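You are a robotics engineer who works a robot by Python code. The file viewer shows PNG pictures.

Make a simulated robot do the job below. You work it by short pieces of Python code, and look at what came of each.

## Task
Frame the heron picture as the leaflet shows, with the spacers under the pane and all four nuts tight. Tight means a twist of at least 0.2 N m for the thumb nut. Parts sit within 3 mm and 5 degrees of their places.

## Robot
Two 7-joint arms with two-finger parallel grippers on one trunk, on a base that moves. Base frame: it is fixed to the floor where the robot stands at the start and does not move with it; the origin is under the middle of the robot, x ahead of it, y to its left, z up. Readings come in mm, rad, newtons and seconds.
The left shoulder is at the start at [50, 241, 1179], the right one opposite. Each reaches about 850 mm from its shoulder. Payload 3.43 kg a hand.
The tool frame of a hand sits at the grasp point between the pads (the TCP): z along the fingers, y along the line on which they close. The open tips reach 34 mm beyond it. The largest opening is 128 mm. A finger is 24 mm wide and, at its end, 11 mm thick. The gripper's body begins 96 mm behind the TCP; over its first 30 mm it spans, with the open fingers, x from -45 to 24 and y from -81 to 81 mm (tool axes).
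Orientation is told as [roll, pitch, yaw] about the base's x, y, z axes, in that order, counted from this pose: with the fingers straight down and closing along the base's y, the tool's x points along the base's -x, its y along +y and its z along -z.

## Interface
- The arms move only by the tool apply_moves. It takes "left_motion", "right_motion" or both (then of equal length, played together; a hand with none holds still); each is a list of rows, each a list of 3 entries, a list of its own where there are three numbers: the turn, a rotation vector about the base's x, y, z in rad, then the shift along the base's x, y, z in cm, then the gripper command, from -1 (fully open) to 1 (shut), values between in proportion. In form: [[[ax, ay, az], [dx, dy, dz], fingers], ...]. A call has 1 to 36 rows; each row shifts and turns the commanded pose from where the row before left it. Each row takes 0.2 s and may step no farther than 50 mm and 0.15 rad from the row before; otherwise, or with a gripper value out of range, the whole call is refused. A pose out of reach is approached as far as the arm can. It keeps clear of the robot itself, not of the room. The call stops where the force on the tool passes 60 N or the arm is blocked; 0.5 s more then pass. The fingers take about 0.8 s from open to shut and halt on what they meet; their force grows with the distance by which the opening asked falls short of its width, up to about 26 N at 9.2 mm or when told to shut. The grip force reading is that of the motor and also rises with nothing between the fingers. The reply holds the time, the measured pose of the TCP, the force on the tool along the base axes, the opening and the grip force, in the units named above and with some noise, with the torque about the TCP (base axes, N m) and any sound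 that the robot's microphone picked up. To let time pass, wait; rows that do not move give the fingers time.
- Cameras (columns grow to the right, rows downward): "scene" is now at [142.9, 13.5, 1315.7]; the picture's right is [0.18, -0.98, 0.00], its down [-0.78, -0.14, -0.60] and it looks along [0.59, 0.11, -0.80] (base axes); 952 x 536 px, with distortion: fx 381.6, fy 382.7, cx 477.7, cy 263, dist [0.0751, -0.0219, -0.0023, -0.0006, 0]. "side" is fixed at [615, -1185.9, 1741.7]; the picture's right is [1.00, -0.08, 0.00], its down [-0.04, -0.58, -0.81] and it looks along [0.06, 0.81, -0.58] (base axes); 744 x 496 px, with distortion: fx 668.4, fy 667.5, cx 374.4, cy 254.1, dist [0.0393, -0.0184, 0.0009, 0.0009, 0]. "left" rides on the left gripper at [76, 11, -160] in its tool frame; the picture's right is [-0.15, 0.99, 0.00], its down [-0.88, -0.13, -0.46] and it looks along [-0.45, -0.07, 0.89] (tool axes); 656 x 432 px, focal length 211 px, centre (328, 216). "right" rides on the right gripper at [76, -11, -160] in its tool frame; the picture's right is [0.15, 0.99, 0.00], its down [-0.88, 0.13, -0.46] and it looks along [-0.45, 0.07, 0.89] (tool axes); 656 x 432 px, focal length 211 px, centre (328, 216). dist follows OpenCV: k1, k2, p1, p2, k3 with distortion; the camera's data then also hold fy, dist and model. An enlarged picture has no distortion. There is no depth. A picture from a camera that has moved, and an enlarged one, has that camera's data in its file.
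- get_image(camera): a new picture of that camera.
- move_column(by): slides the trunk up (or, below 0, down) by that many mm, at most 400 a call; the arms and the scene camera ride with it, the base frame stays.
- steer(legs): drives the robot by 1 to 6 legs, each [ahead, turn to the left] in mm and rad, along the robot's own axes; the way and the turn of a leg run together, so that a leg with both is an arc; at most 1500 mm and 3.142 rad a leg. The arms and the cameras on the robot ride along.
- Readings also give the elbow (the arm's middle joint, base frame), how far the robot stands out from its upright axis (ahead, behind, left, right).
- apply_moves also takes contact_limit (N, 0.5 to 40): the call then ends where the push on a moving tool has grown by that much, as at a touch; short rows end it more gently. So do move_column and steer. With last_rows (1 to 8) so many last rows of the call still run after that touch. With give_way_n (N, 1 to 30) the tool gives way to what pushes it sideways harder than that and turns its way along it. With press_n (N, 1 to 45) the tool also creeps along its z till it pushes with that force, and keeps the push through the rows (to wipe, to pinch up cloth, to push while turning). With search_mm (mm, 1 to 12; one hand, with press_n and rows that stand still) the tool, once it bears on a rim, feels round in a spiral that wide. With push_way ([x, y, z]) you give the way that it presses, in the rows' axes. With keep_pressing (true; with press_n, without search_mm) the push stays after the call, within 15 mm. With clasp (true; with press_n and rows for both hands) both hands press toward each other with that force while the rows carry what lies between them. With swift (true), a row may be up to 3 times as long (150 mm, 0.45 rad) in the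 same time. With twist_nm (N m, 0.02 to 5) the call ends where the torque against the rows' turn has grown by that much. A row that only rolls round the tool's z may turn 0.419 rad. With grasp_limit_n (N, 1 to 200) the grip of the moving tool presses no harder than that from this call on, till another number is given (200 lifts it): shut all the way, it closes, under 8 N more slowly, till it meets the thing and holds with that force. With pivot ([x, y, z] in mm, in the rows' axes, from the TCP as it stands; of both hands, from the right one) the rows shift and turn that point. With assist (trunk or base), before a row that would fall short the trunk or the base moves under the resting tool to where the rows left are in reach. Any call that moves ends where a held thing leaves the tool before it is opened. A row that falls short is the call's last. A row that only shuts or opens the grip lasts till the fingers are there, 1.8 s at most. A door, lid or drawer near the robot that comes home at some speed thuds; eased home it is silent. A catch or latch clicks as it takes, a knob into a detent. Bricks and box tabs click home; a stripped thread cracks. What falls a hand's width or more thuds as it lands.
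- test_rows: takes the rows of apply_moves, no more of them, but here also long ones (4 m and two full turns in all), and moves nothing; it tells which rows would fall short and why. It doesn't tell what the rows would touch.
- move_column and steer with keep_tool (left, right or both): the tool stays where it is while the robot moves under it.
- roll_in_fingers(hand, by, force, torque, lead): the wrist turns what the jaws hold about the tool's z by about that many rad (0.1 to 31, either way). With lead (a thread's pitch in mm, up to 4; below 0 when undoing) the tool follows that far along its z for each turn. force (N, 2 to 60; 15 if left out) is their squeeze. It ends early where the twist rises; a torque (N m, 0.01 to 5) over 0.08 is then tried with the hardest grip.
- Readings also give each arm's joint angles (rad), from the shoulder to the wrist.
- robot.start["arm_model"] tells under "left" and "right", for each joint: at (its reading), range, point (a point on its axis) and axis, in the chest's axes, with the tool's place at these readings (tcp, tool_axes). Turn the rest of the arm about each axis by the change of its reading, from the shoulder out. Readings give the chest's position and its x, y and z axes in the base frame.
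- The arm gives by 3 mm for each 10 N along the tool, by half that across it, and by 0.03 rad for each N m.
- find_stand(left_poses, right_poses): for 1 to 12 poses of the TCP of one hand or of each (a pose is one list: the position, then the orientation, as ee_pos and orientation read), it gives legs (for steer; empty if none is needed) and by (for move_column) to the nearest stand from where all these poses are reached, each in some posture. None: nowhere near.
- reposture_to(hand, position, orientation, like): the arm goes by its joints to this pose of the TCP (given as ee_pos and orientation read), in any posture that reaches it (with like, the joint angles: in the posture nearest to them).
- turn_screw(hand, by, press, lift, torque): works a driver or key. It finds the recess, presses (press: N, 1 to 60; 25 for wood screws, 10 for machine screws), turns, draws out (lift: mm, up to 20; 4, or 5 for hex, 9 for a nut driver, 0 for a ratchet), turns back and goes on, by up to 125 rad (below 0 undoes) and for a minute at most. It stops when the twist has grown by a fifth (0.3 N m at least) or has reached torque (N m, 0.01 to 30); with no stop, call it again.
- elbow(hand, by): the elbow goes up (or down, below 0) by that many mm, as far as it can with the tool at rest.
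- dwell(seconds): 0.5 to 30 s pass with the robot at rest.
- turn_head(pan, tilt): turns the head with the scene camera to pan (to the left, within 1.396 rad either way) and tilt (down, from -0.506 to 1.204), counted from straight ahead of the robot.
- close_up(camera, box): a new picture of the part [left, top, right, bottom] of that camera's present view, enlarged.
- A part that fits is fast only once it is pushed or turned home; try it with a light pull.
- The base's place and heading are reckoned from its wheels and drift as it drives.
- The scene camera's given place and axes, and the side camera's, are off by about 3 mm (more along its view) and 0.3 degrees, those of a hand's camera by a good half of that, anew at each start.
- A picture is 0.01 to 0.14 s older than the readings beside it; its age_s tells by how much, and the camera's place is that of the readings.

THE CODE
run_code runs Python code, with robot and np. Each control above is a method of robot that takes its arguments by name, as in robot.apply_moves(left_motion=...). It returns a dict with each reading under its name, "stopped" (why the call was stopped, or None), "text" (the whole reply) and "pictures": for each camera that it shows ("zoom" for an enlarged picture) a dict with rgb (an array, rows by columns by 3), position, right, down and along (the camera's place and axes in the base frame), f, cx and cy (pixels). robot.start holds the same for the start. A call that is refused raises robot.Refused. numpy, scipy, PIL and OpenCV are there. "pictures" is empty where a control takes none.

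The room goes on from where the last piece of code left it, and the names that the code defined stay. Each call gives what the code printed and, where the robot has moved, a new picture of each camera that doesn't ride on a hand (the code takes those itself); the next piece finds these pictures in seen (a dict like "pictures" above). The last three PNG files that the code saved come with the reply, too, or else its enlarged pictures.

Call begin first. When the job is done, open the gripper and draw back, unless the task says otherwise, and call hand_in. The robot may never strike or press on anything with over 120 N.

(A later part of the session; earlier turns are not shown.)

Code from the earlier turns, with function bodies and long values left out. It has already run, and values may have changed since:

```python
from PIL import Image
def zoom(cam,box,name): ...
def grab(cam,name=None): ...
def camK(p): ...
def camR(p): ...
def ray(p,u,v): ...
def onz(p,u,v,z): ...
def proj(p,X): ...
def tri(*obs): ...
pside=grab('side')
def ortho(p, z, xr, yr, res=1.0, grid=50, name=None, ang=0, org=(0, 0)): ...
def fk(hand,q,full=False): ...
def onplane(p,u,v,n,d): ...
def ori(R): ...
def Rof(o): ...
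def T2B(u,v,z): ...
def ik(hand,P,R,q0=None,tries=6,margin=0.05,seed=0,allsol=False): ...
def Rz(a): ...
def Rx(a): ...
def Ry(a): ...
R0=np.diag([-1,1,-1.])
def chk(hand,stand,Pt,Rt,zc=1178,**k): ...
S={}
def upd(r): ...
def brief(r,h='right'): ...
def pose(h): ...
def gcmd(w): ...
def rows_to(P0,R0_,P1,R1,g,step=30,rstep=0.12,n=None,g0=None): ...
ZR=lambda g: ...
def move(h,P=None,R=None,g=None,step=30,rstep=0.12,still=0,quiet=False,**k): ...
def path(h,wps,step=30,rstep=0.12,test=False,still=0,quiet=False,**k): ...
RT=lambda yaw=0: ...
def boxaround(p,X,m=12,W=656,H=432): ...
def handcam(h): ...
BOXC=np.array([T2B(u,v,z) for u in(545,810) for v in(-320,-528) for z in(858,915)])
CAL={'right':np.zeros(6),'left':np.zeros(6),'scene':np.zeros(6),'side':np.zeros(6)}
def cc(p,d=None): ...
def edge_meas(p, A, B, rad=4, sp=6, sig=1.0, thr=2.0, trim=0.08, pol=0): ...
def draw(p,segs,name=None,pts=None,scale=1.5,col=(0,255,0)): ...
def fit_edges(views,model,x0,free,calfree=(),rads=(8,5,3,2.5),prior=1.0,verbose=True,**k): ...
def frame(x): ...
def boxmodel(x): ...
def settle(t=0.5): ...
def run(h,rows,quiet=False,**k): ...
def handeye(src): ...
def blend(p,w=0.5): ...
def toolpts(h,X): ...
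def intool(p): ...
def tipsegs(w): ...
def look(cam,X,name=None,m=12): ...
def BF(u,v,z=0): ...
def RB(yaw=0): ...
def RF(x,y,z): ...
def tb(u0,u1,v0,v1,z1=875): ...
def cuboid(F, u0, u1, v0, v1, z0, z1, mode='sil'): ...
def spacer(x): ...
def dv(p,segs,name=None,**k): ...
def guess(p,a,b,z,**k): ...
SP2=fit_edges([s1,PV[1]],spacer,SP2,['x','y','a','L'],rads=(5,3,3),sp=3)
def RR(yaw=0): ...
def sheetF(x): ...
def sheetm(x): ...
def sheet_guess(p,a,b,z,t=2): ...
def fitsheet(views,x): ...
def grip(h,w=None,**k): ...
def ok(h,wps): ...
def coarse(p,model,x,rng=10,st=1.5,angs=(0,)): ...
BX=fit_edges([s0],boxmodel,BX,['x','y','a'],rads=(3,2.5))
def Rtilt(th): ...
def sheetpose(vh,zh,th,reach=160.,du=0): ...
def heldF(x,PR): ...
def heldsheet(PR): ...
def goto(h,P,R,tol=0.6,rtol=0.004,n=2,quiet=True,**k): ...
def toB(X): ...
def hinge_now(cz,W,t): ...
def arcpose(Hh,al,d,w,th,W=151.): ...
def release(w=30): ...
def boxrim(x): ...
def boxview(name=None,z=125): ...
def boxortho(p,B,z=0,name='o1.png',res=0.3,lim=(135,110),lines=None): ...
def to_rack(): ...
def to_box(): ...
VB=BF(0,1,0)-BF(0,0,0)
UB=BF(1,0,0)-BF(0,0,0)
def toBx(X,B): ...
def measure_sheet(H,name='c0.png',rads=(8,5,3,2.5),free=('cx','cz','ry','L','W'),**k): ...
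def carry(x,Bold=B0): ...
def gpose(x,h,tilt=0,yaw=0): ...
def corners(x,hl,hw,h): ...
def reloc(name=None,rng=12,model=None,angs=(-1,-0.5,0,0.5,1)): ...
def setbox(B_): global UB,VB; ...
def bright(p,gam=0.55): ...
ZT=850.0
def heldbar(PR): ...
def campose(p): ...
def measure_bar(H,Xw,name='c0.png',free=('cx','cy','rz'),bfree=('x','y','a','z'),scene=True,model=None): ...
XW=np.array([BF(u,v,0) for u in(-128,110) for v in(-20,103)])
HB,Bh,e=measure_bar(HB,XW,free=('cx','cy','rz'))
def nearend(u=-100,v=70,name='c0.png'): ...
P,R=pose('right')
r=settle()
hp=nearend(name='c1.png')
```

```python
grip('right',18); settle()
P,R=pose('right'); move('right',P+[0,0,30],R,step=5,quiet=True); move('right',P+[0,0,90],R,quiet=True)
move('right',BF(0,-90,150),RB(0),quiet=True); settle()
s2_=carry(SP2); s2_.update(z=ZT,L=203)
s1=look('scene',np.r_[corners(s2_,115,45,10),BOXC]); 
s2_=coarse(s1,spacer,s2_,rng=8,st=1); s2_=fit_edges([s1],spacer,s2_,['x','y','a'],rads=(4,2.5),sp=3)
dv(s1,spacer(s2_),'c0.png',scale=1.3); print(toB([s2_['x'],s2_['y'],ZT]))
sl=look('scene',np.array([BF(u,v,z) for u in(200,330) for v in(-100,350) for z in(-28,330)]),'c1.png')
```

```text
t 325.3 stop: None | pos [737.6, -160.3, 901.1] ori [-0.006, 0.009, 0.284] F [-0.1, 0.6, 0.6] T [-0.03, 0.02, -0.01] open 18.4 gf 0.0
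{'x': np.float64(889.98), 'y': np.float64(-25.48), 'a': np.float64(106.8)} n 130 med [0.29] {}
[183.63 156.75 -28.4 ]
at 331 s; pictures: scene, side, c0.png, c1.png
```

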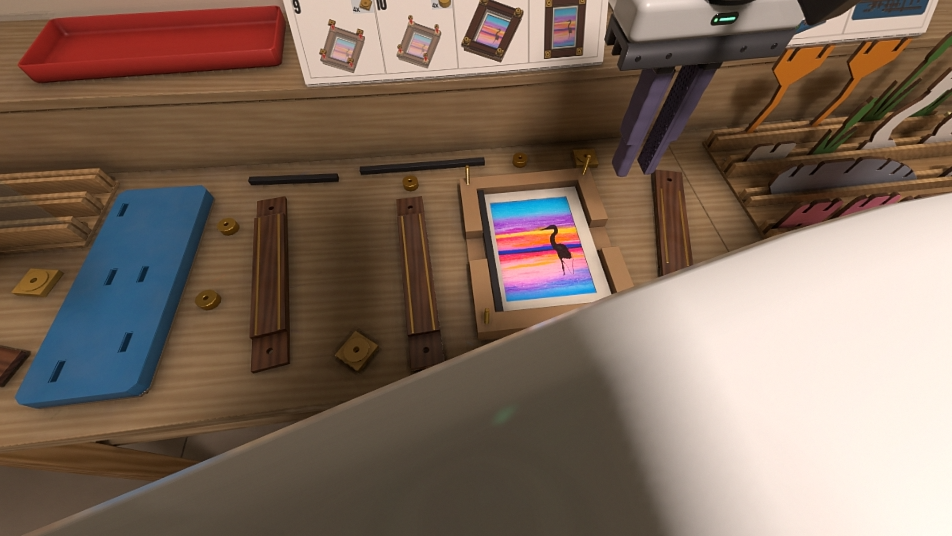

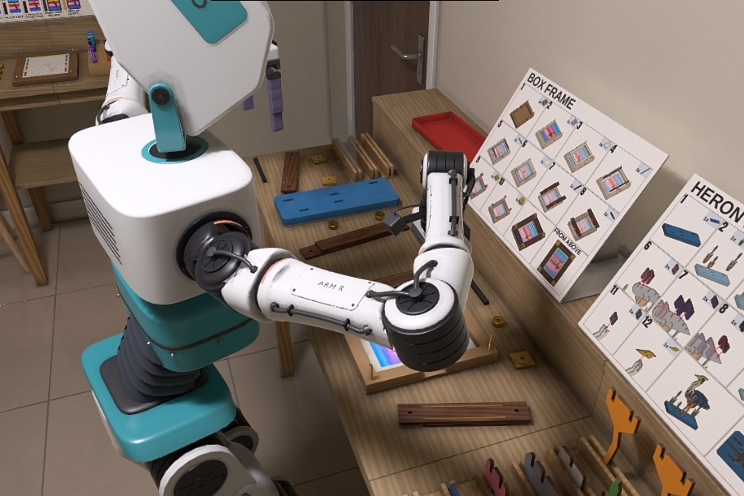

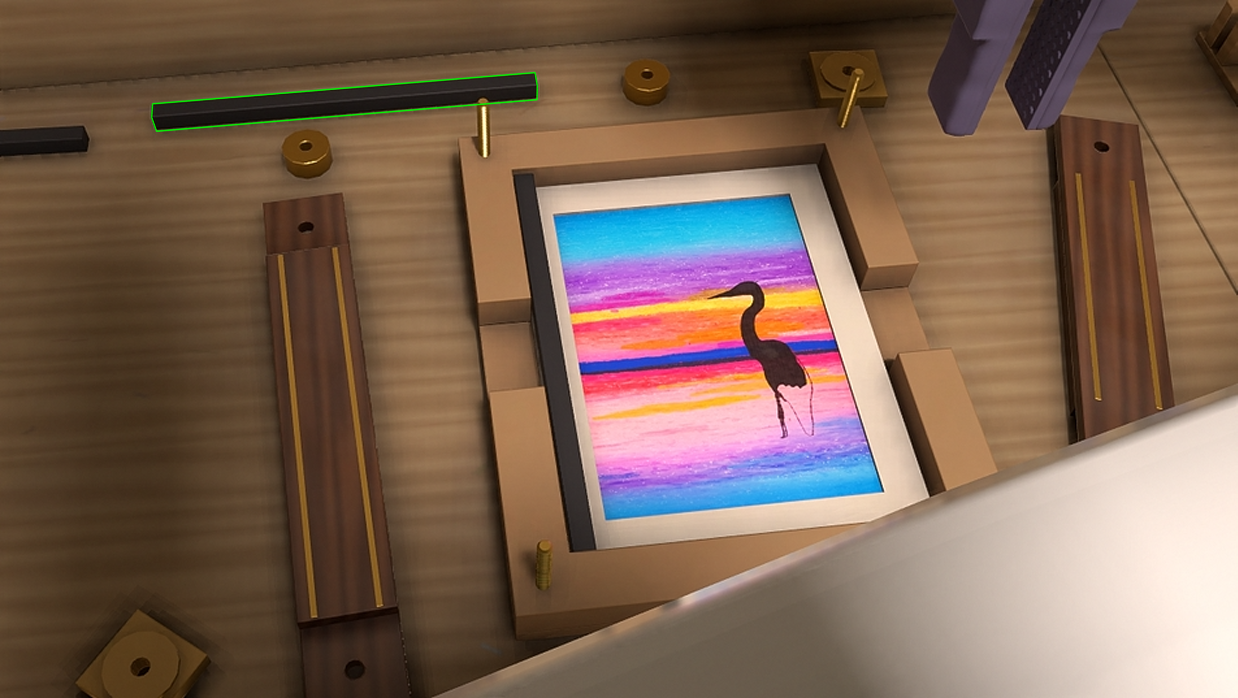

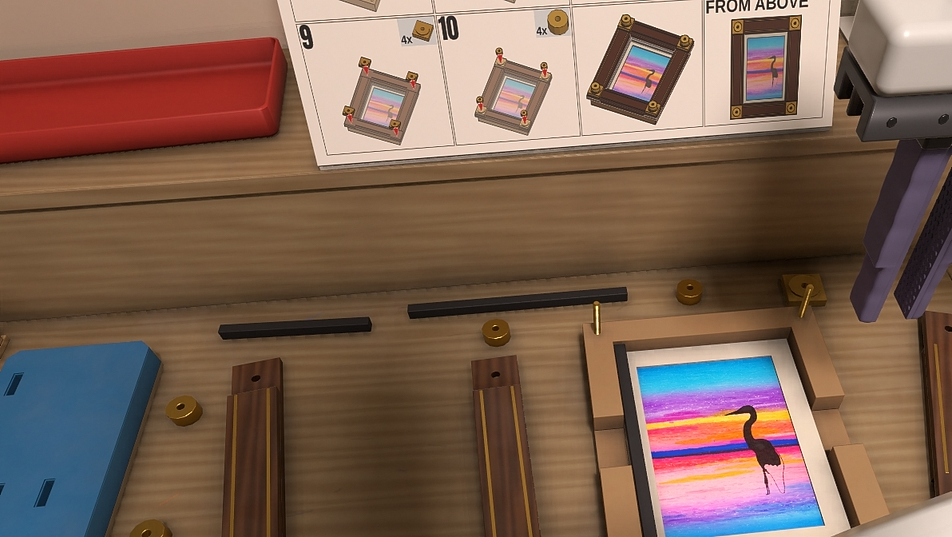

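```python
q=cc(sl)
for px in[(400,296),(700,266),(100,315)]: print('base',toB(onz(q,*px,ZT)))
print('nut',toB(onz(q,496,329,ZT+12)),toB(onz(q,689,288,ZT+12)),'plate',toB(onz(q,801,286,ZT+10)))
sd=look('side',BOXC); CAL['side']=np.zeros(6)
B00=dict(BX); B00.update(x=760.3,y=-243.6,z=882,a=14.4)
B00=coarse(sd,boxrim,B00,rng=6); B00=fit_edges([sd],boxrim,B00,['x','y','a'],rads=(3,2.5))
def side2B(u,v,plane_n,plane_d):
    o,r=ray(pside,u,v); o=toBx(o,B00); r=r@Rz(np.radians(B00['a'])); n=np.array(plane_n,float); return o+r*(plane_d-o@n)/(r@n)
upd(robot.turn_head(pan=-0.1,tilt=0.5)); pf=grab('scene','c0.png'); pf['cam']='scene'
```

```text
base [210.84 269.24 -28.4 ]
base [219.88 -22.66 -28.4 ]
base [217.14 546.38 -28.4 ]
nut [144.77 177.5  -16.4 ] [177.24  -3.14 -16.4 ] plate [ 170.04 -109.06  -18.4 ]
{'x': np.float64(760.23), 'y': np.float64(-244.63), 'a': np.float64(14.52)} n 230 med [0.41] {}
at 332 s; pictures: scene, side, c0.png
```

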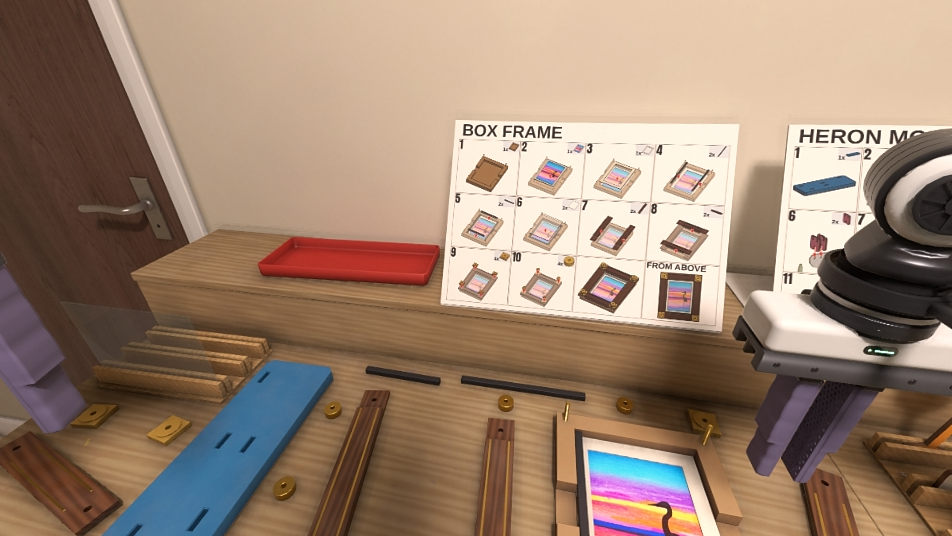

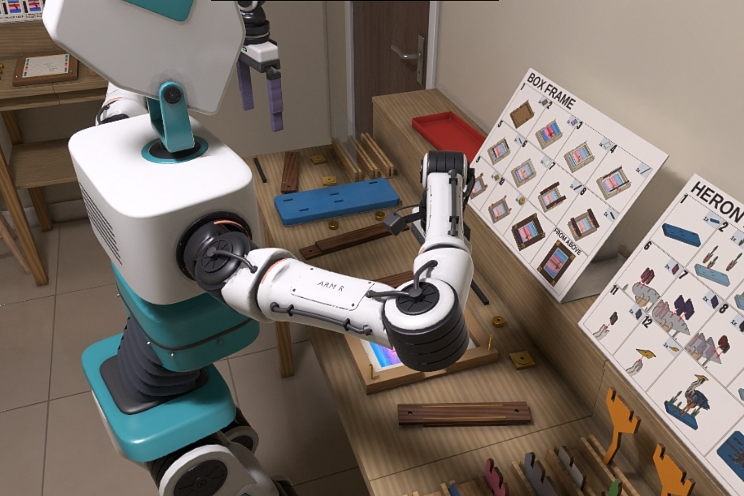

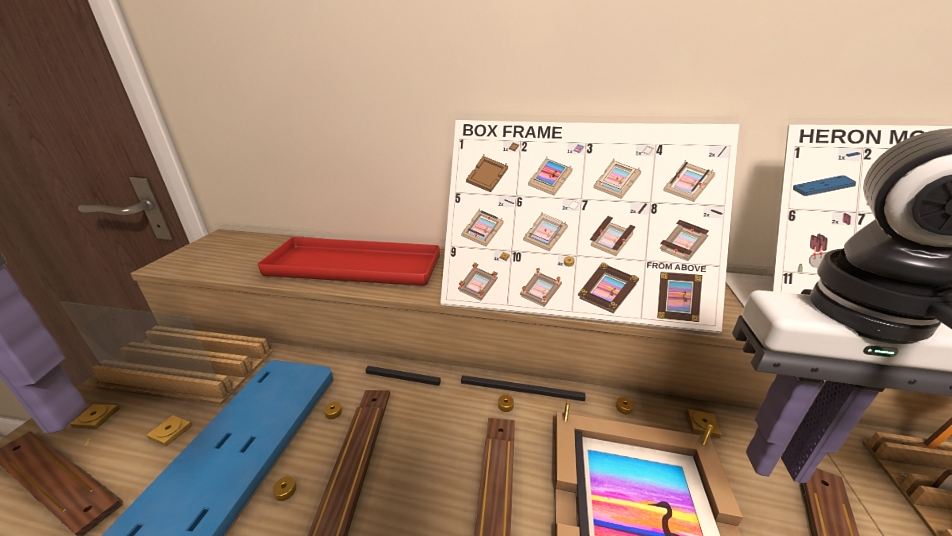

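```python
def inB(p,B):
    q=dict(p); R=Rz(np.radians(B['a'])); q['position']=toBx(p['position'],B)
    for k in('right','down','along'): q[k]=np.array(p[k])@R
    return q
qs=inB(pside,B00); qf=inB(cc(pf),BX)
for nm,a,b in[('TL',(456,120),(531,68)),('TR',(739,124),(668,155)),('BL',(441,304),(456,190)),('BR',(721,331),(562,302)),('riser',(131,273),(372,96))]:
    print(nm,*tri((qf,*a),(qs,*b)))
upd(robot.turn_head(pan=-0.4,tilt=1.0));
```

```text
TL [365.5  299.57 365.91] [0.9, 0.9]
TR [ 373.66 -116.23  366.67] [0.3, 0.3]
BL [214.64 294.67 107.84] [0.4, 0.4]
BR [ 228.41 -120.9   106.86] [0.1, 0.1]
riser [203.88 848.66 112.59] [2.9, 2.9]
at 333 s; pictures: scene, side
```

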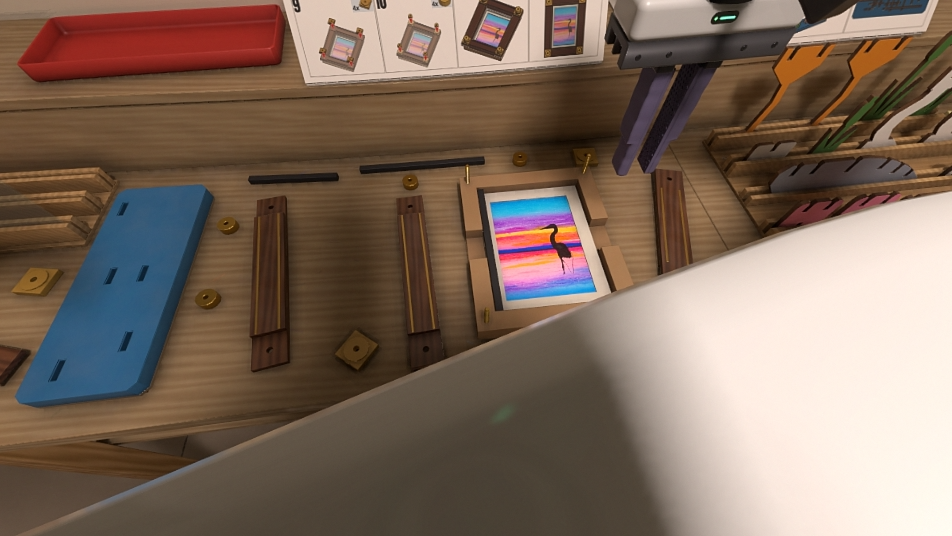

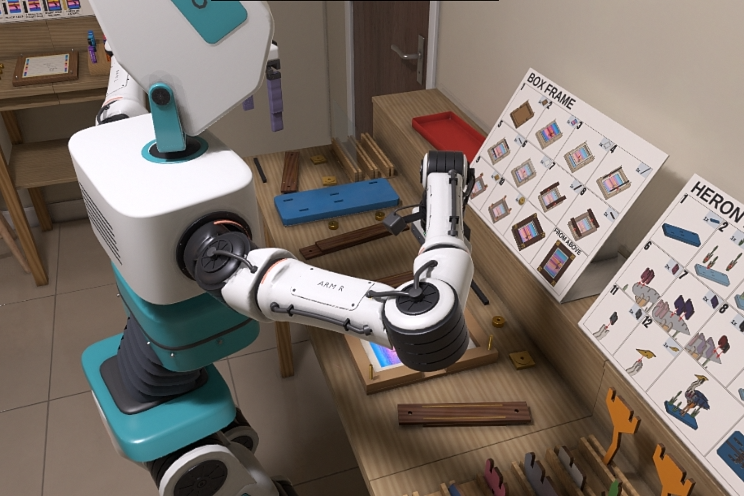

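```python
def Rlean(a_deg,tau): return Rz(np.radians(a_deg-90))@Ry(-tau)@Rz(np.pi/2)@R0
def tipto(T,R): return np.array(T,float)-R[:,2]*34
tau=np.radians(21)
def sp_tip(x,h,dl=0): return frame(x)(dl,0,h)
R=Rlean(s2_['a'],tau)
wps=[(BF(60,120,130),R),(tipto(sp_tip(s2_,45,-5),R),R),(tipto(sp_tip(s2_,7,-5),R),R)]
if ok('right',wps):
    path('right',wps[:1],quiet=True); goto('right',*wps[1],g=gcmd(18),step=15,n=1,quiet=False); print(S['right_joint angles'])
    hp=bright(look('right',corners(s2_,110,40,10)),0.7)
    s2h=fit_edges([hp],spacer,s2_,['x','y','a'],rads=(5,3,2.5),sp=3,thr=1.2); dv(hp,spacer(s2h),'c0.png')
    look('side',np.array([BF(u,v,z) for u in(120,300) for v in(100,200) for z in(-28,220)]),'c1.png')
```

```text
t 340.5 stop: None | pos [879.5, -33.0, 926.5] ori [-0.365, -0.003, 1.867] F [0.0, -0.2, 0.2] T [0.02, -0.01, 0.0] open 18.4 gf 0.0
[1.758, 0.394, -1.93, 1.471, 1.405, -1.222, -0.169]
{'x': np.float64(892.86), 'y': np.float64(-26.37), 'a': np.float64(106.95)} n 77 med [0.1] {}
at 340 s; pictures: scene, side, c0.png, c1.png
```

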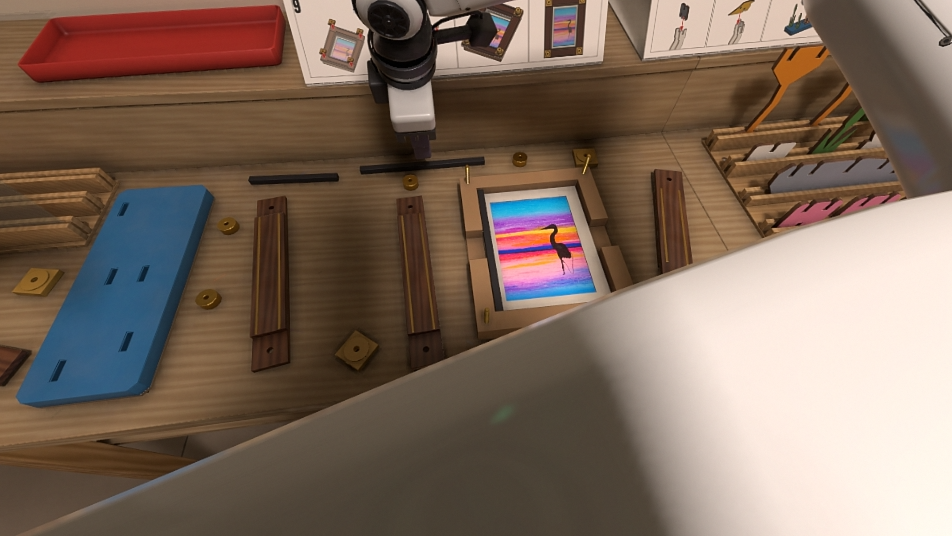

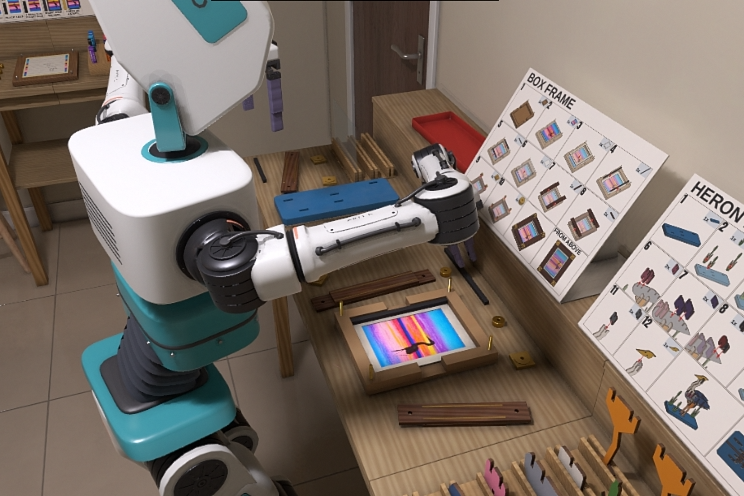

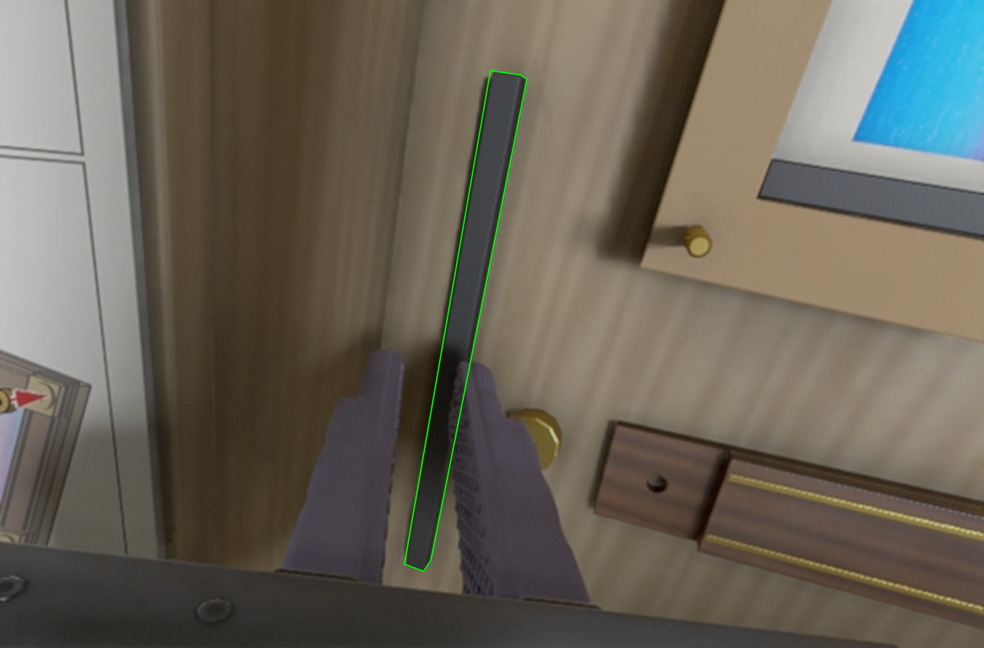

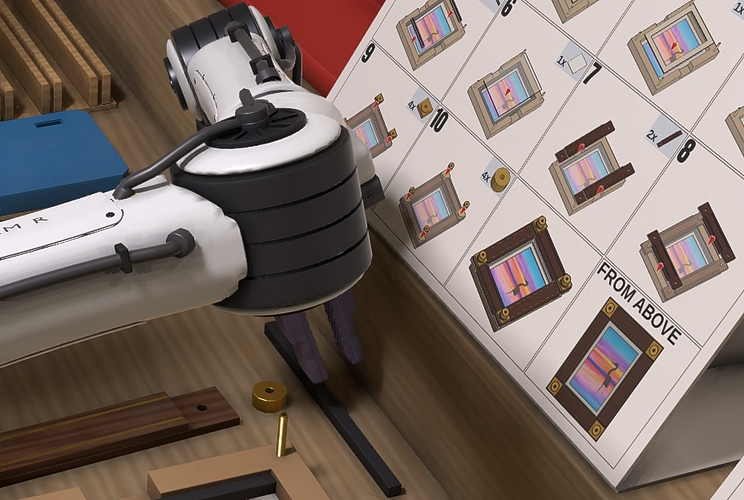

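```python
s2h.update(x=892.4,y=-26.4); R=Rlean(s2h['a'],tau)
goto('right',tipto(sp_tip(s2h,18,-5),R),R,step=3,n=1,contact_limit=3,quiet=False)
hp=bright(look('right',toolpts('right',[[x,y,z] for x in(-30,50) for y in(-35,35) for z in(25,45)])),0.7); dv(hp,spacer(s2h),'c0.png')
r=move('right',tipto(sp_tip(s2h,3,-5),R),R,step=0.8,contact_limit=2.5); r=settle(); P,Rc=pose('right'); print('tip h',(P+Rc[:,2]*34)[2]-ZT,r['right_mean force'])
hp=bright(look('right',toolpts('right',[[x,y,z] for x in(-30,50) for y in(-35,35) for z in(25,45)])),0.7); dv(hp,spacer(s2h),'c1.png')
look('side',toolpts('right',[[x,y,z] for x in(-40,40) for y in(-40,40) for z in(0,40)]),'c2.png');
```

```text
t 344.5 stop: None | pos [882.7, -34.4, 899.8] ori [-0.37, 0.004, 1.868] F [-0.2, 0.1, 0.2] T [0.0, 0.0, 0.03] open 18.4 gf 0.0
  >> ["stopped in row 18 (right hand): the force on the tool changed by as much as was asked; the commanded pose now lies on the row's line, as far along as the tool got"]
t 348.6 stop: stopped in row 18 (right hand): the force on the tool changed by as much as was asked; the commanded pose now lies on the row's line, as far along as the tool got | pos [882.1, -35.2, 890.2] ori [-0.37, 0.004, 1.868] F [0.3, 0.0, 0.3] T [0.01, -0.02, -0.01] open 18.3 gf 0.1
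tip h 8.501123842094785 [0.1, -0.14, 0.54]
at 349 s; pictures: scene, side, c0.png, c1.png, c2.png
```

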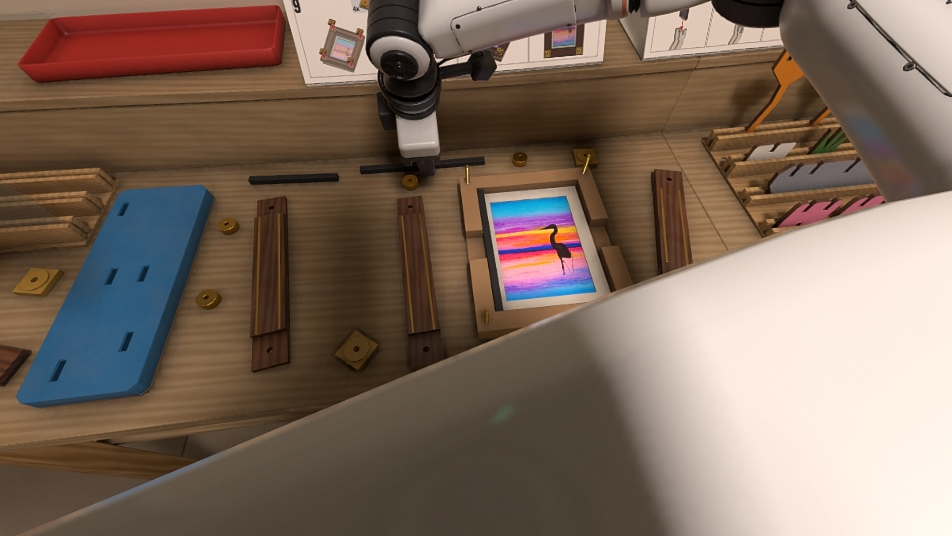

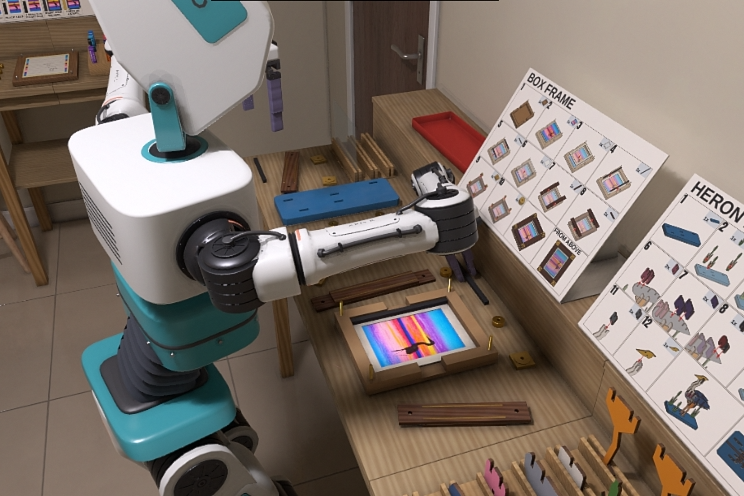

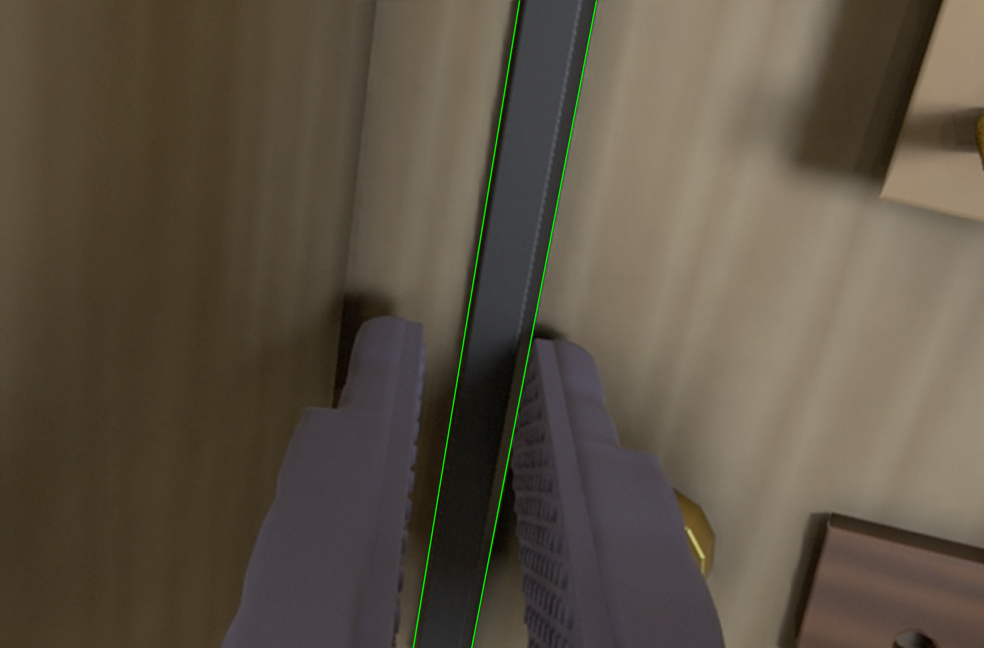

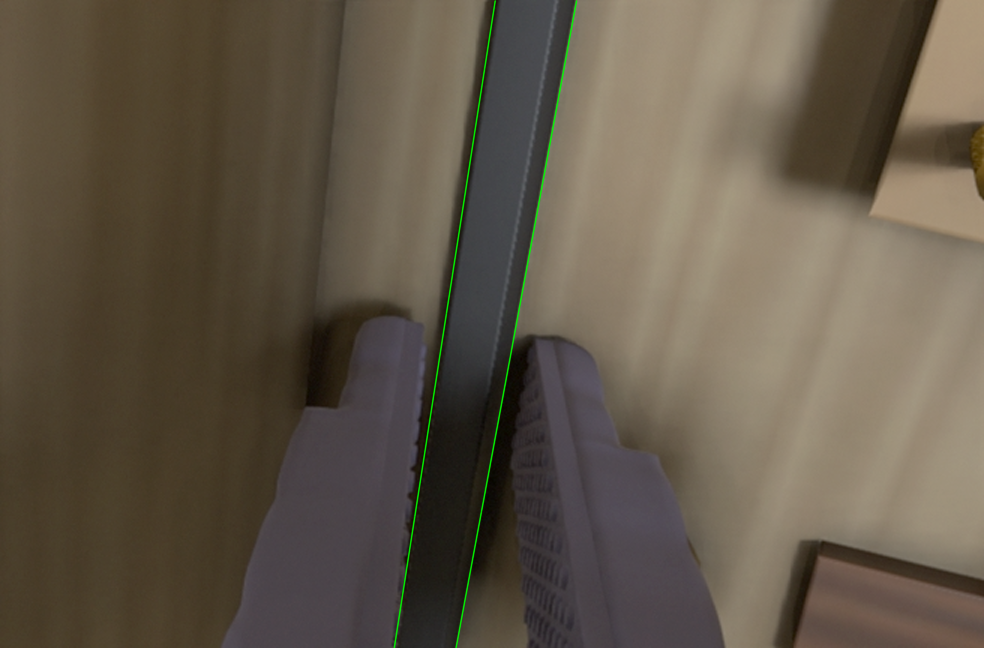

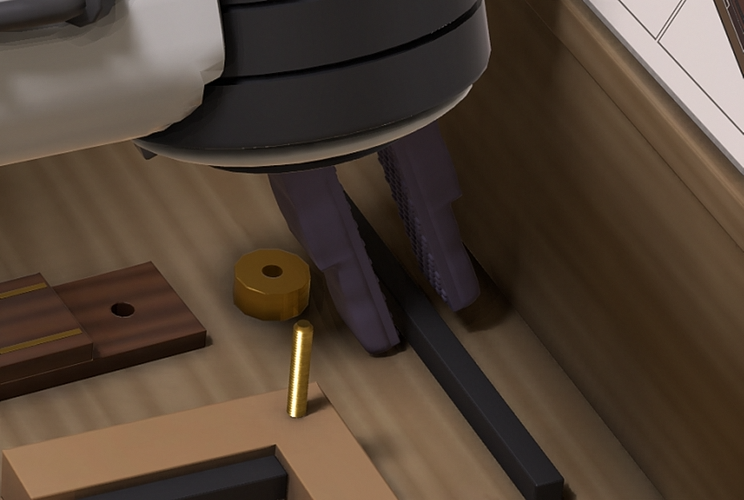

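```python
grip('right',13.5); settle()
P,Rc=pose('right')
r=move('right',P+[0,0,-3],Rc,step=0.5,contact_limit=2.5); r=settle(); P,Rc=pose('right'); print('tip h',(P+Rc[:,2]*34)[2]-ZT,r['right_mean force'],r['right_opening'])
r=move('right',P+[0,0,-0.6],Rc,quiet=True)
r=grip('right',grasp_limit_n=4); r=settle(); print(r['right_mean force'],r['right_opening'],r['right_gripper_force'])
hp=bright(look('right',toolpts('right',[[x,y,z] for x in(-30,50) for y in(-35,35) for z in(25,45)])),0.7); dv(hp,spacer(s2h),'c1.png')
look('side',toolpts('right',[[x,y,z] for x in(-40,40) for y in(-40,40) for z in(0,40)]),'c2.png');
```

```text
t 349.7 stop: None | pos [882.1, -35.1, 889.3] ori [-0.37, 0.004, 1.868] F [0.0, -0.2, 0.1] T [-0.01, 0.02, 0.01] open 13.0 gf 0.1
  >> ["stopped in row 6 (right hand): the force on the tool changed by as much as was asked; the commanded pose now lies on the row's line, as far along as the tool got"]
t 351.9 stop: stopped in row 6 (right hand): the force on the tool changed by as much as was asked; the commanded pose now lies on the row's line, as far along as the tool got | pos [882.2, -35.1, 888.6] ori [-0.37, 0.004, 1.868] F [0.0, 0.1, 0.9] T [0.03, 0.03, 0.0] open 13.0 gf 0.1
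tip h 6.901123842094762 [-0.31, 0.29, 0.24] 13.0
t 353.6 stop: None | pos [881.8, -35.2, 888.4] ori [-0.371, 0.001, 1.867] F [0.6, -1.2, 1.3] T [-0.01, -0.02, -0.01] open 11.0 gf 2.5
[-0.08, 0.23, 2.15] 11.0 2.6
at 354 s; pictures: scene, side, c1.png, c2.png
```

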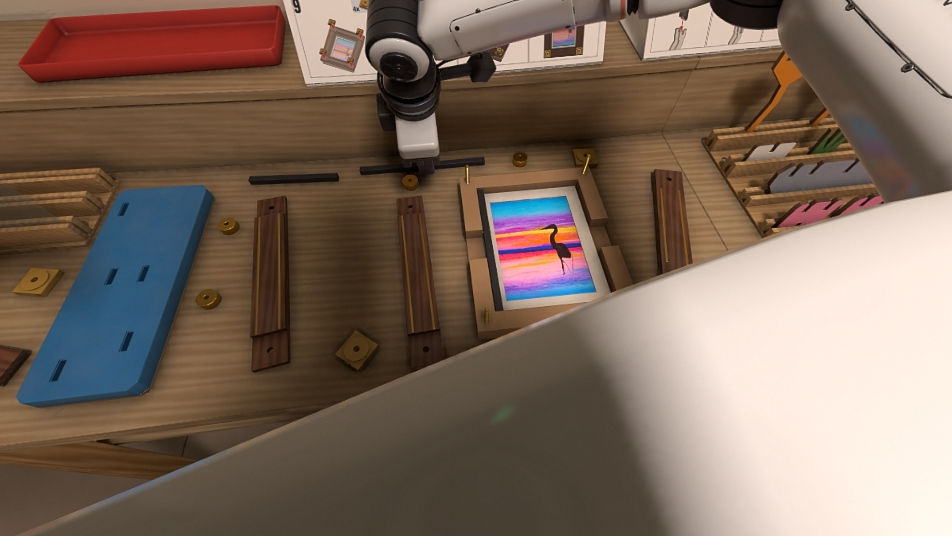

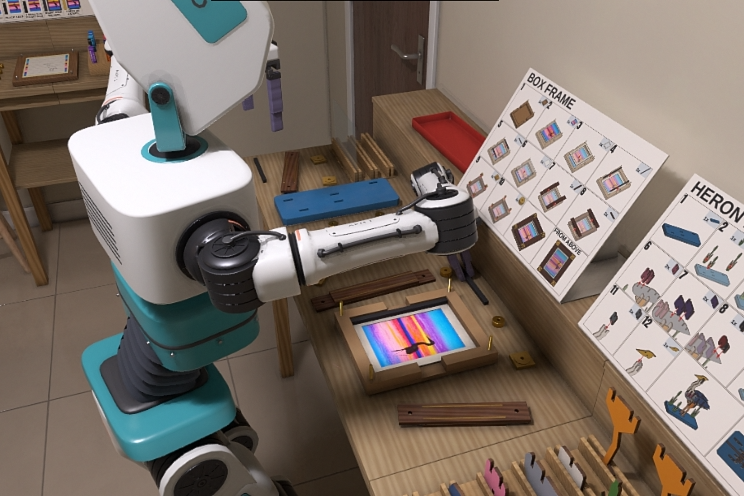

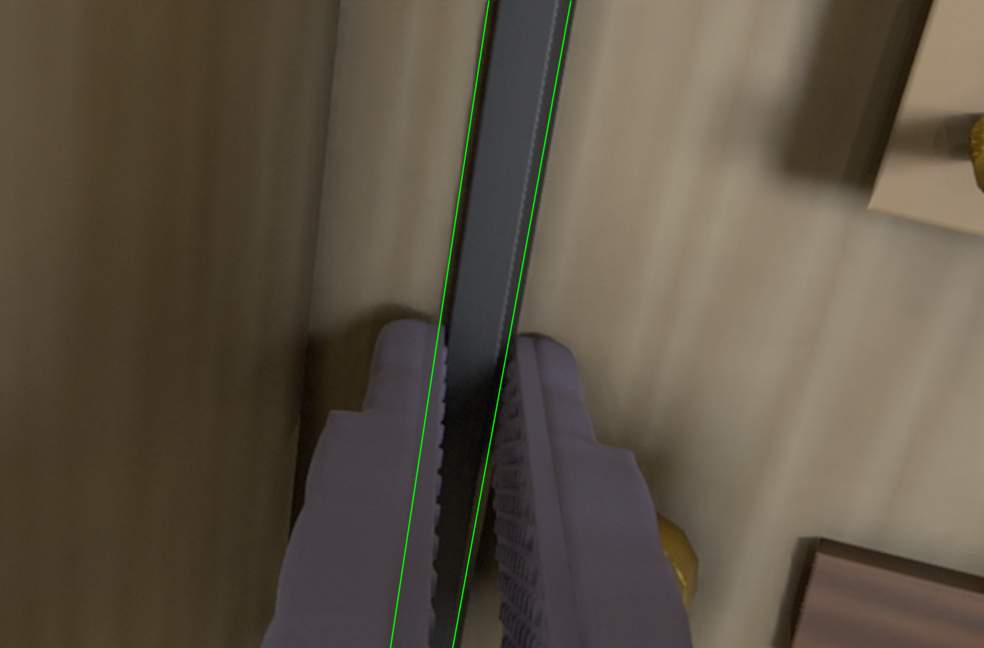

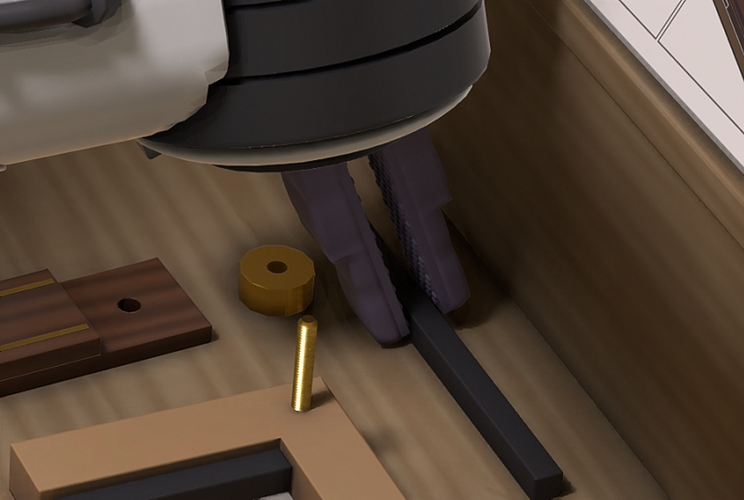

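```python
P,Rc=pose('right')
r=move('right',P+[0,0,7],Rc,step=1.5); r=settle(1.5); print(r['right_mean force'],r['right_opening'],r['right_gripper_force'])
hp=bright(look('right',toolpts('right',[[x,y,z] for x in(-30,110) for y in(-25,25) for z in(25,45)])),0.7); dv(hp,spacer(s2h),'c1.png')
look('side',toolpts('right',[[x,y,z] for x in(-40,110) for y in(-20,20) for z in(10,40)]),'c2.png');
```

```text
t 355.3 stop: None | pos [881.4, -34.1, 893.1] ori [-0.369, 0.003, 1.867] F [-0.7, 0.2, -0.8] T [0.0, 0.0, 0.02] open 10.0 gf 10.9
[-0.05, -0.02, -0.11] 10.0 11.4
at 357 s; pictures: scene, side, c1.png, c2.png
```

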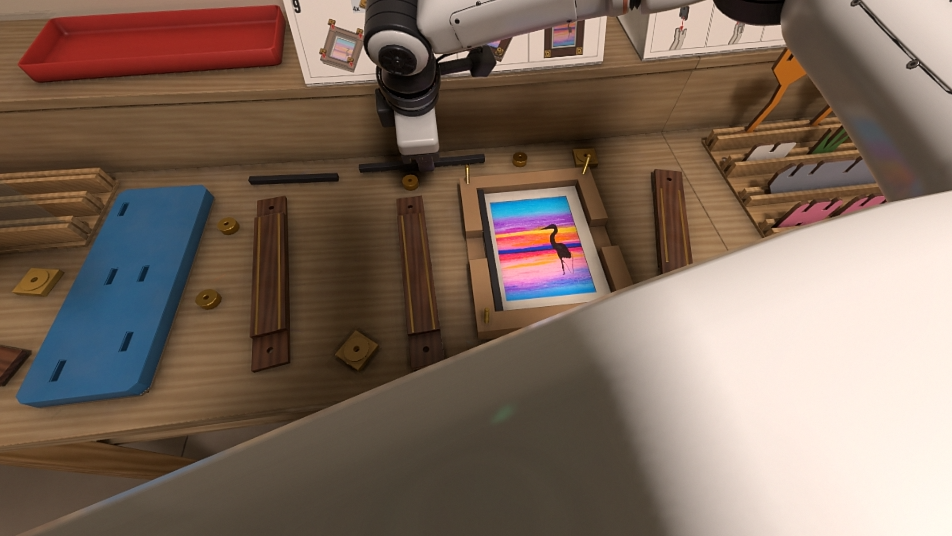

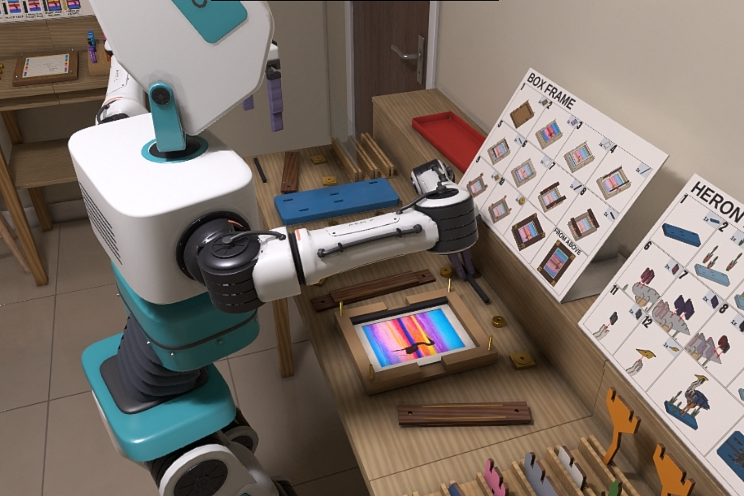

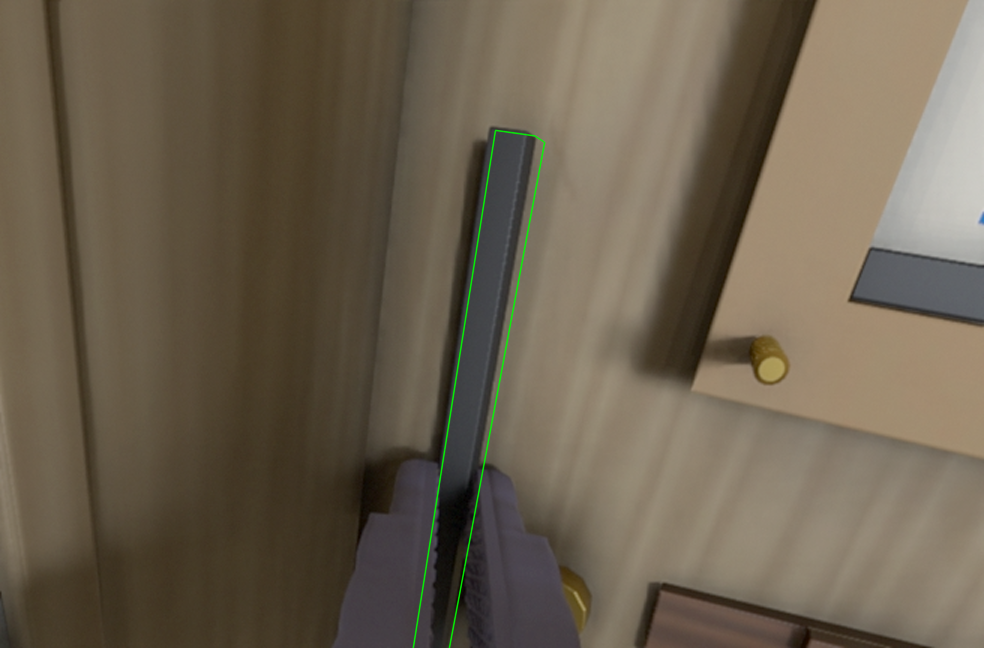

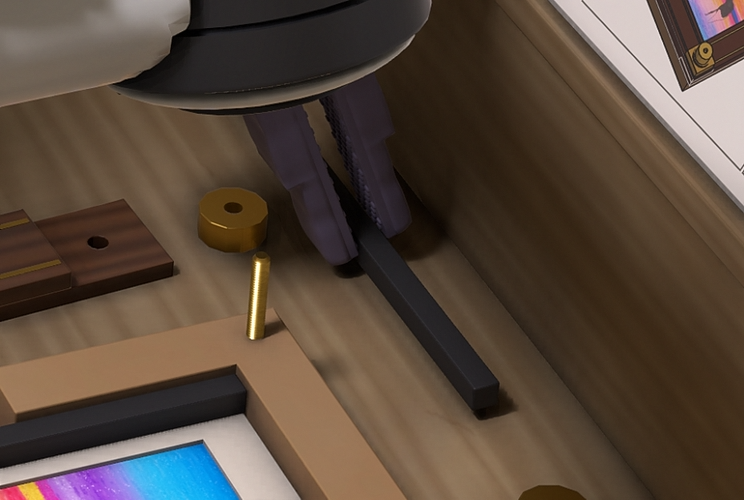

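```python
P,Rc=pose('right')
Rp=Rz(np.radians(BX['a']))@Rx(np.radians(-12))@R0
Tp=BF(35,252,ZT-BX['z'])
wps=[(P+[0,0,72]-UB*5,Rc),(tipto(BF(100,230,50),Rc),Rc),(tipto(Tp+[0,0,78],Rp),Rp),(tipto(Tp+[0,0,14],Rp),Rp)]
if ok('right',wps+[(tipto(Tp+[0,0,3],Rp),Rp)]):
    r=path('right',wps,step=8,rstep=0.07); settle(); print(S['right_opening'])
    if not r['stopped'] and S['right_opening']>6:
        r=move('right',tipto(Tp+[0,0,1],Rp),Rp,step=0.8,contact_limit=1.5); r=settle(); P,Rc=pose('right'); print('tip h',(P+Rc[:,2]*34)[2]-ZT,r['right_mean force'],r['right_opening'])
    hp=bright(look('right',toolpts('right',[[x,y,z] for x in(-30,110) for y in(-25,25) for z in(25,45)]),'c1.png'),0.7)
    look('scene',toolpts('right',[[x,y,z] for x in(-110,110) for y in(-20,20) for z in(10,40)]),'c2.png');
```

```text
t 368.7 stop: None | pos [718.0, 29.7, 898.4] ori [-0.202, -0.004, 0.289] F [-0.1, 0.5, -0.1] T [0.02, -0.04, -0.01] open 10.0 gf 11.4
10.0
  >> ["stopped in row 11 (right hand): the force on the tool changed by as much as was asked; the commanded pose now lies on the row's line, as far along as the tool got"]
t 372.0 stop: stopped in row 11 (right hand): the force on the tool changed by as much as was asked; the commanded pose now lies on the row's line, as far along as the tool got | pos [718.3, 29.8, 891.5] ori [-0.211, -0.004, 0.291] F [0.3, 0.3, 1.1] T [-0.02, -0.02, 0.01] open 9.9 gf 10.6
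tip h 8.254319128536736 [0.25, -0.3, 0.17] 9.9
at 373 s; pictures: scene, side, c1.png, c2.png
```

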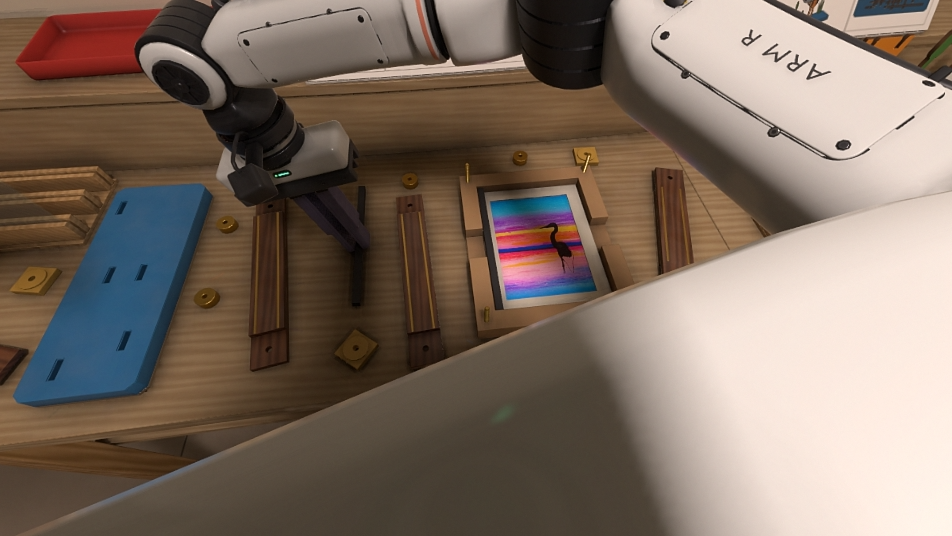

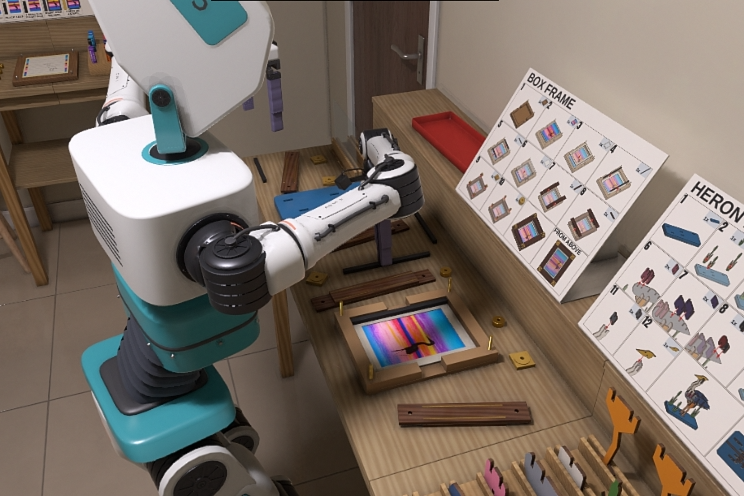

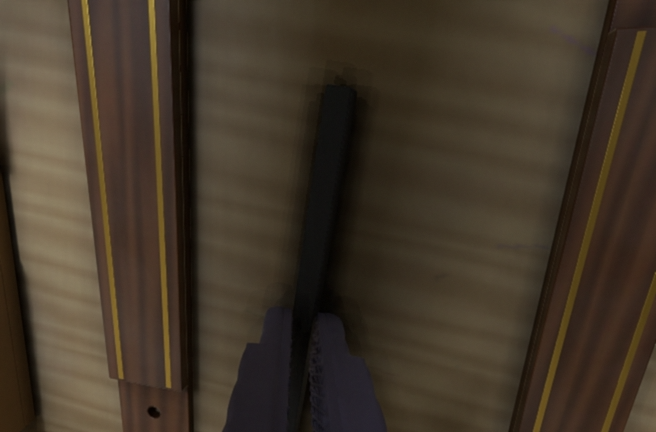

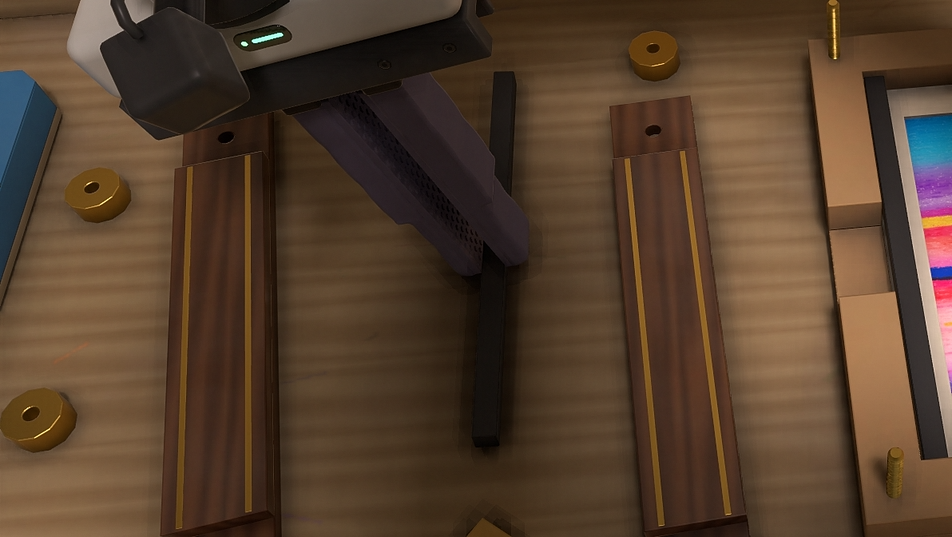

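```python
grip('right',22); settle()
P,Rc=pose('right'); move('right',P+[0,0,30],Rc,step=6,quiet=True)
c=Tp+UB*5; s_=dict(x=c[0],y=c[1],z=ZT,a=BX['a'],L=203,w=10,h=10)
P,R=gpose(s_,55); goto('right',P,R,g=gcmd(36),n=0)
hp=bright(look('right',corners(s_,115,25,10)),0.55); s1=look('scene',corners(s_,115,25,10))
sh=fit_edges([hp],spacer,s_,['x','y','a'],rads=(6,4,2.5),sp=3,thr=1.0); dv(hp,spacer(sh),'c0.png')
ss=fit_edges([bright(s1)],spacer,s_,['x','y','a'],rads=(8,4,2.5),sp=3,thr=1.0); dv(bright(s1),spacer(ss),'c1.png',scale=1);
```

```text
t 373.3 stop: None | pos [718.4, 29.7, 891.5] ori [-0.211, -0.004, 0.291] F [-0.7, -1.0, 0.2] T [-0.02, 0.0, -0.02] open 22.1 gf 0.1
{'x': np.float64(723.86), 'y': np.float64(25.41), 'a': np.float64(17.96)} n 99 med [0.43] {}
{'x': np.float64(723.37), 'y': np.float64(24.81), 'a': np.float64(17.02)} n 114 med [0.36] {}
at 377 s; pictures: scene, side, c0.png, c1.png
```

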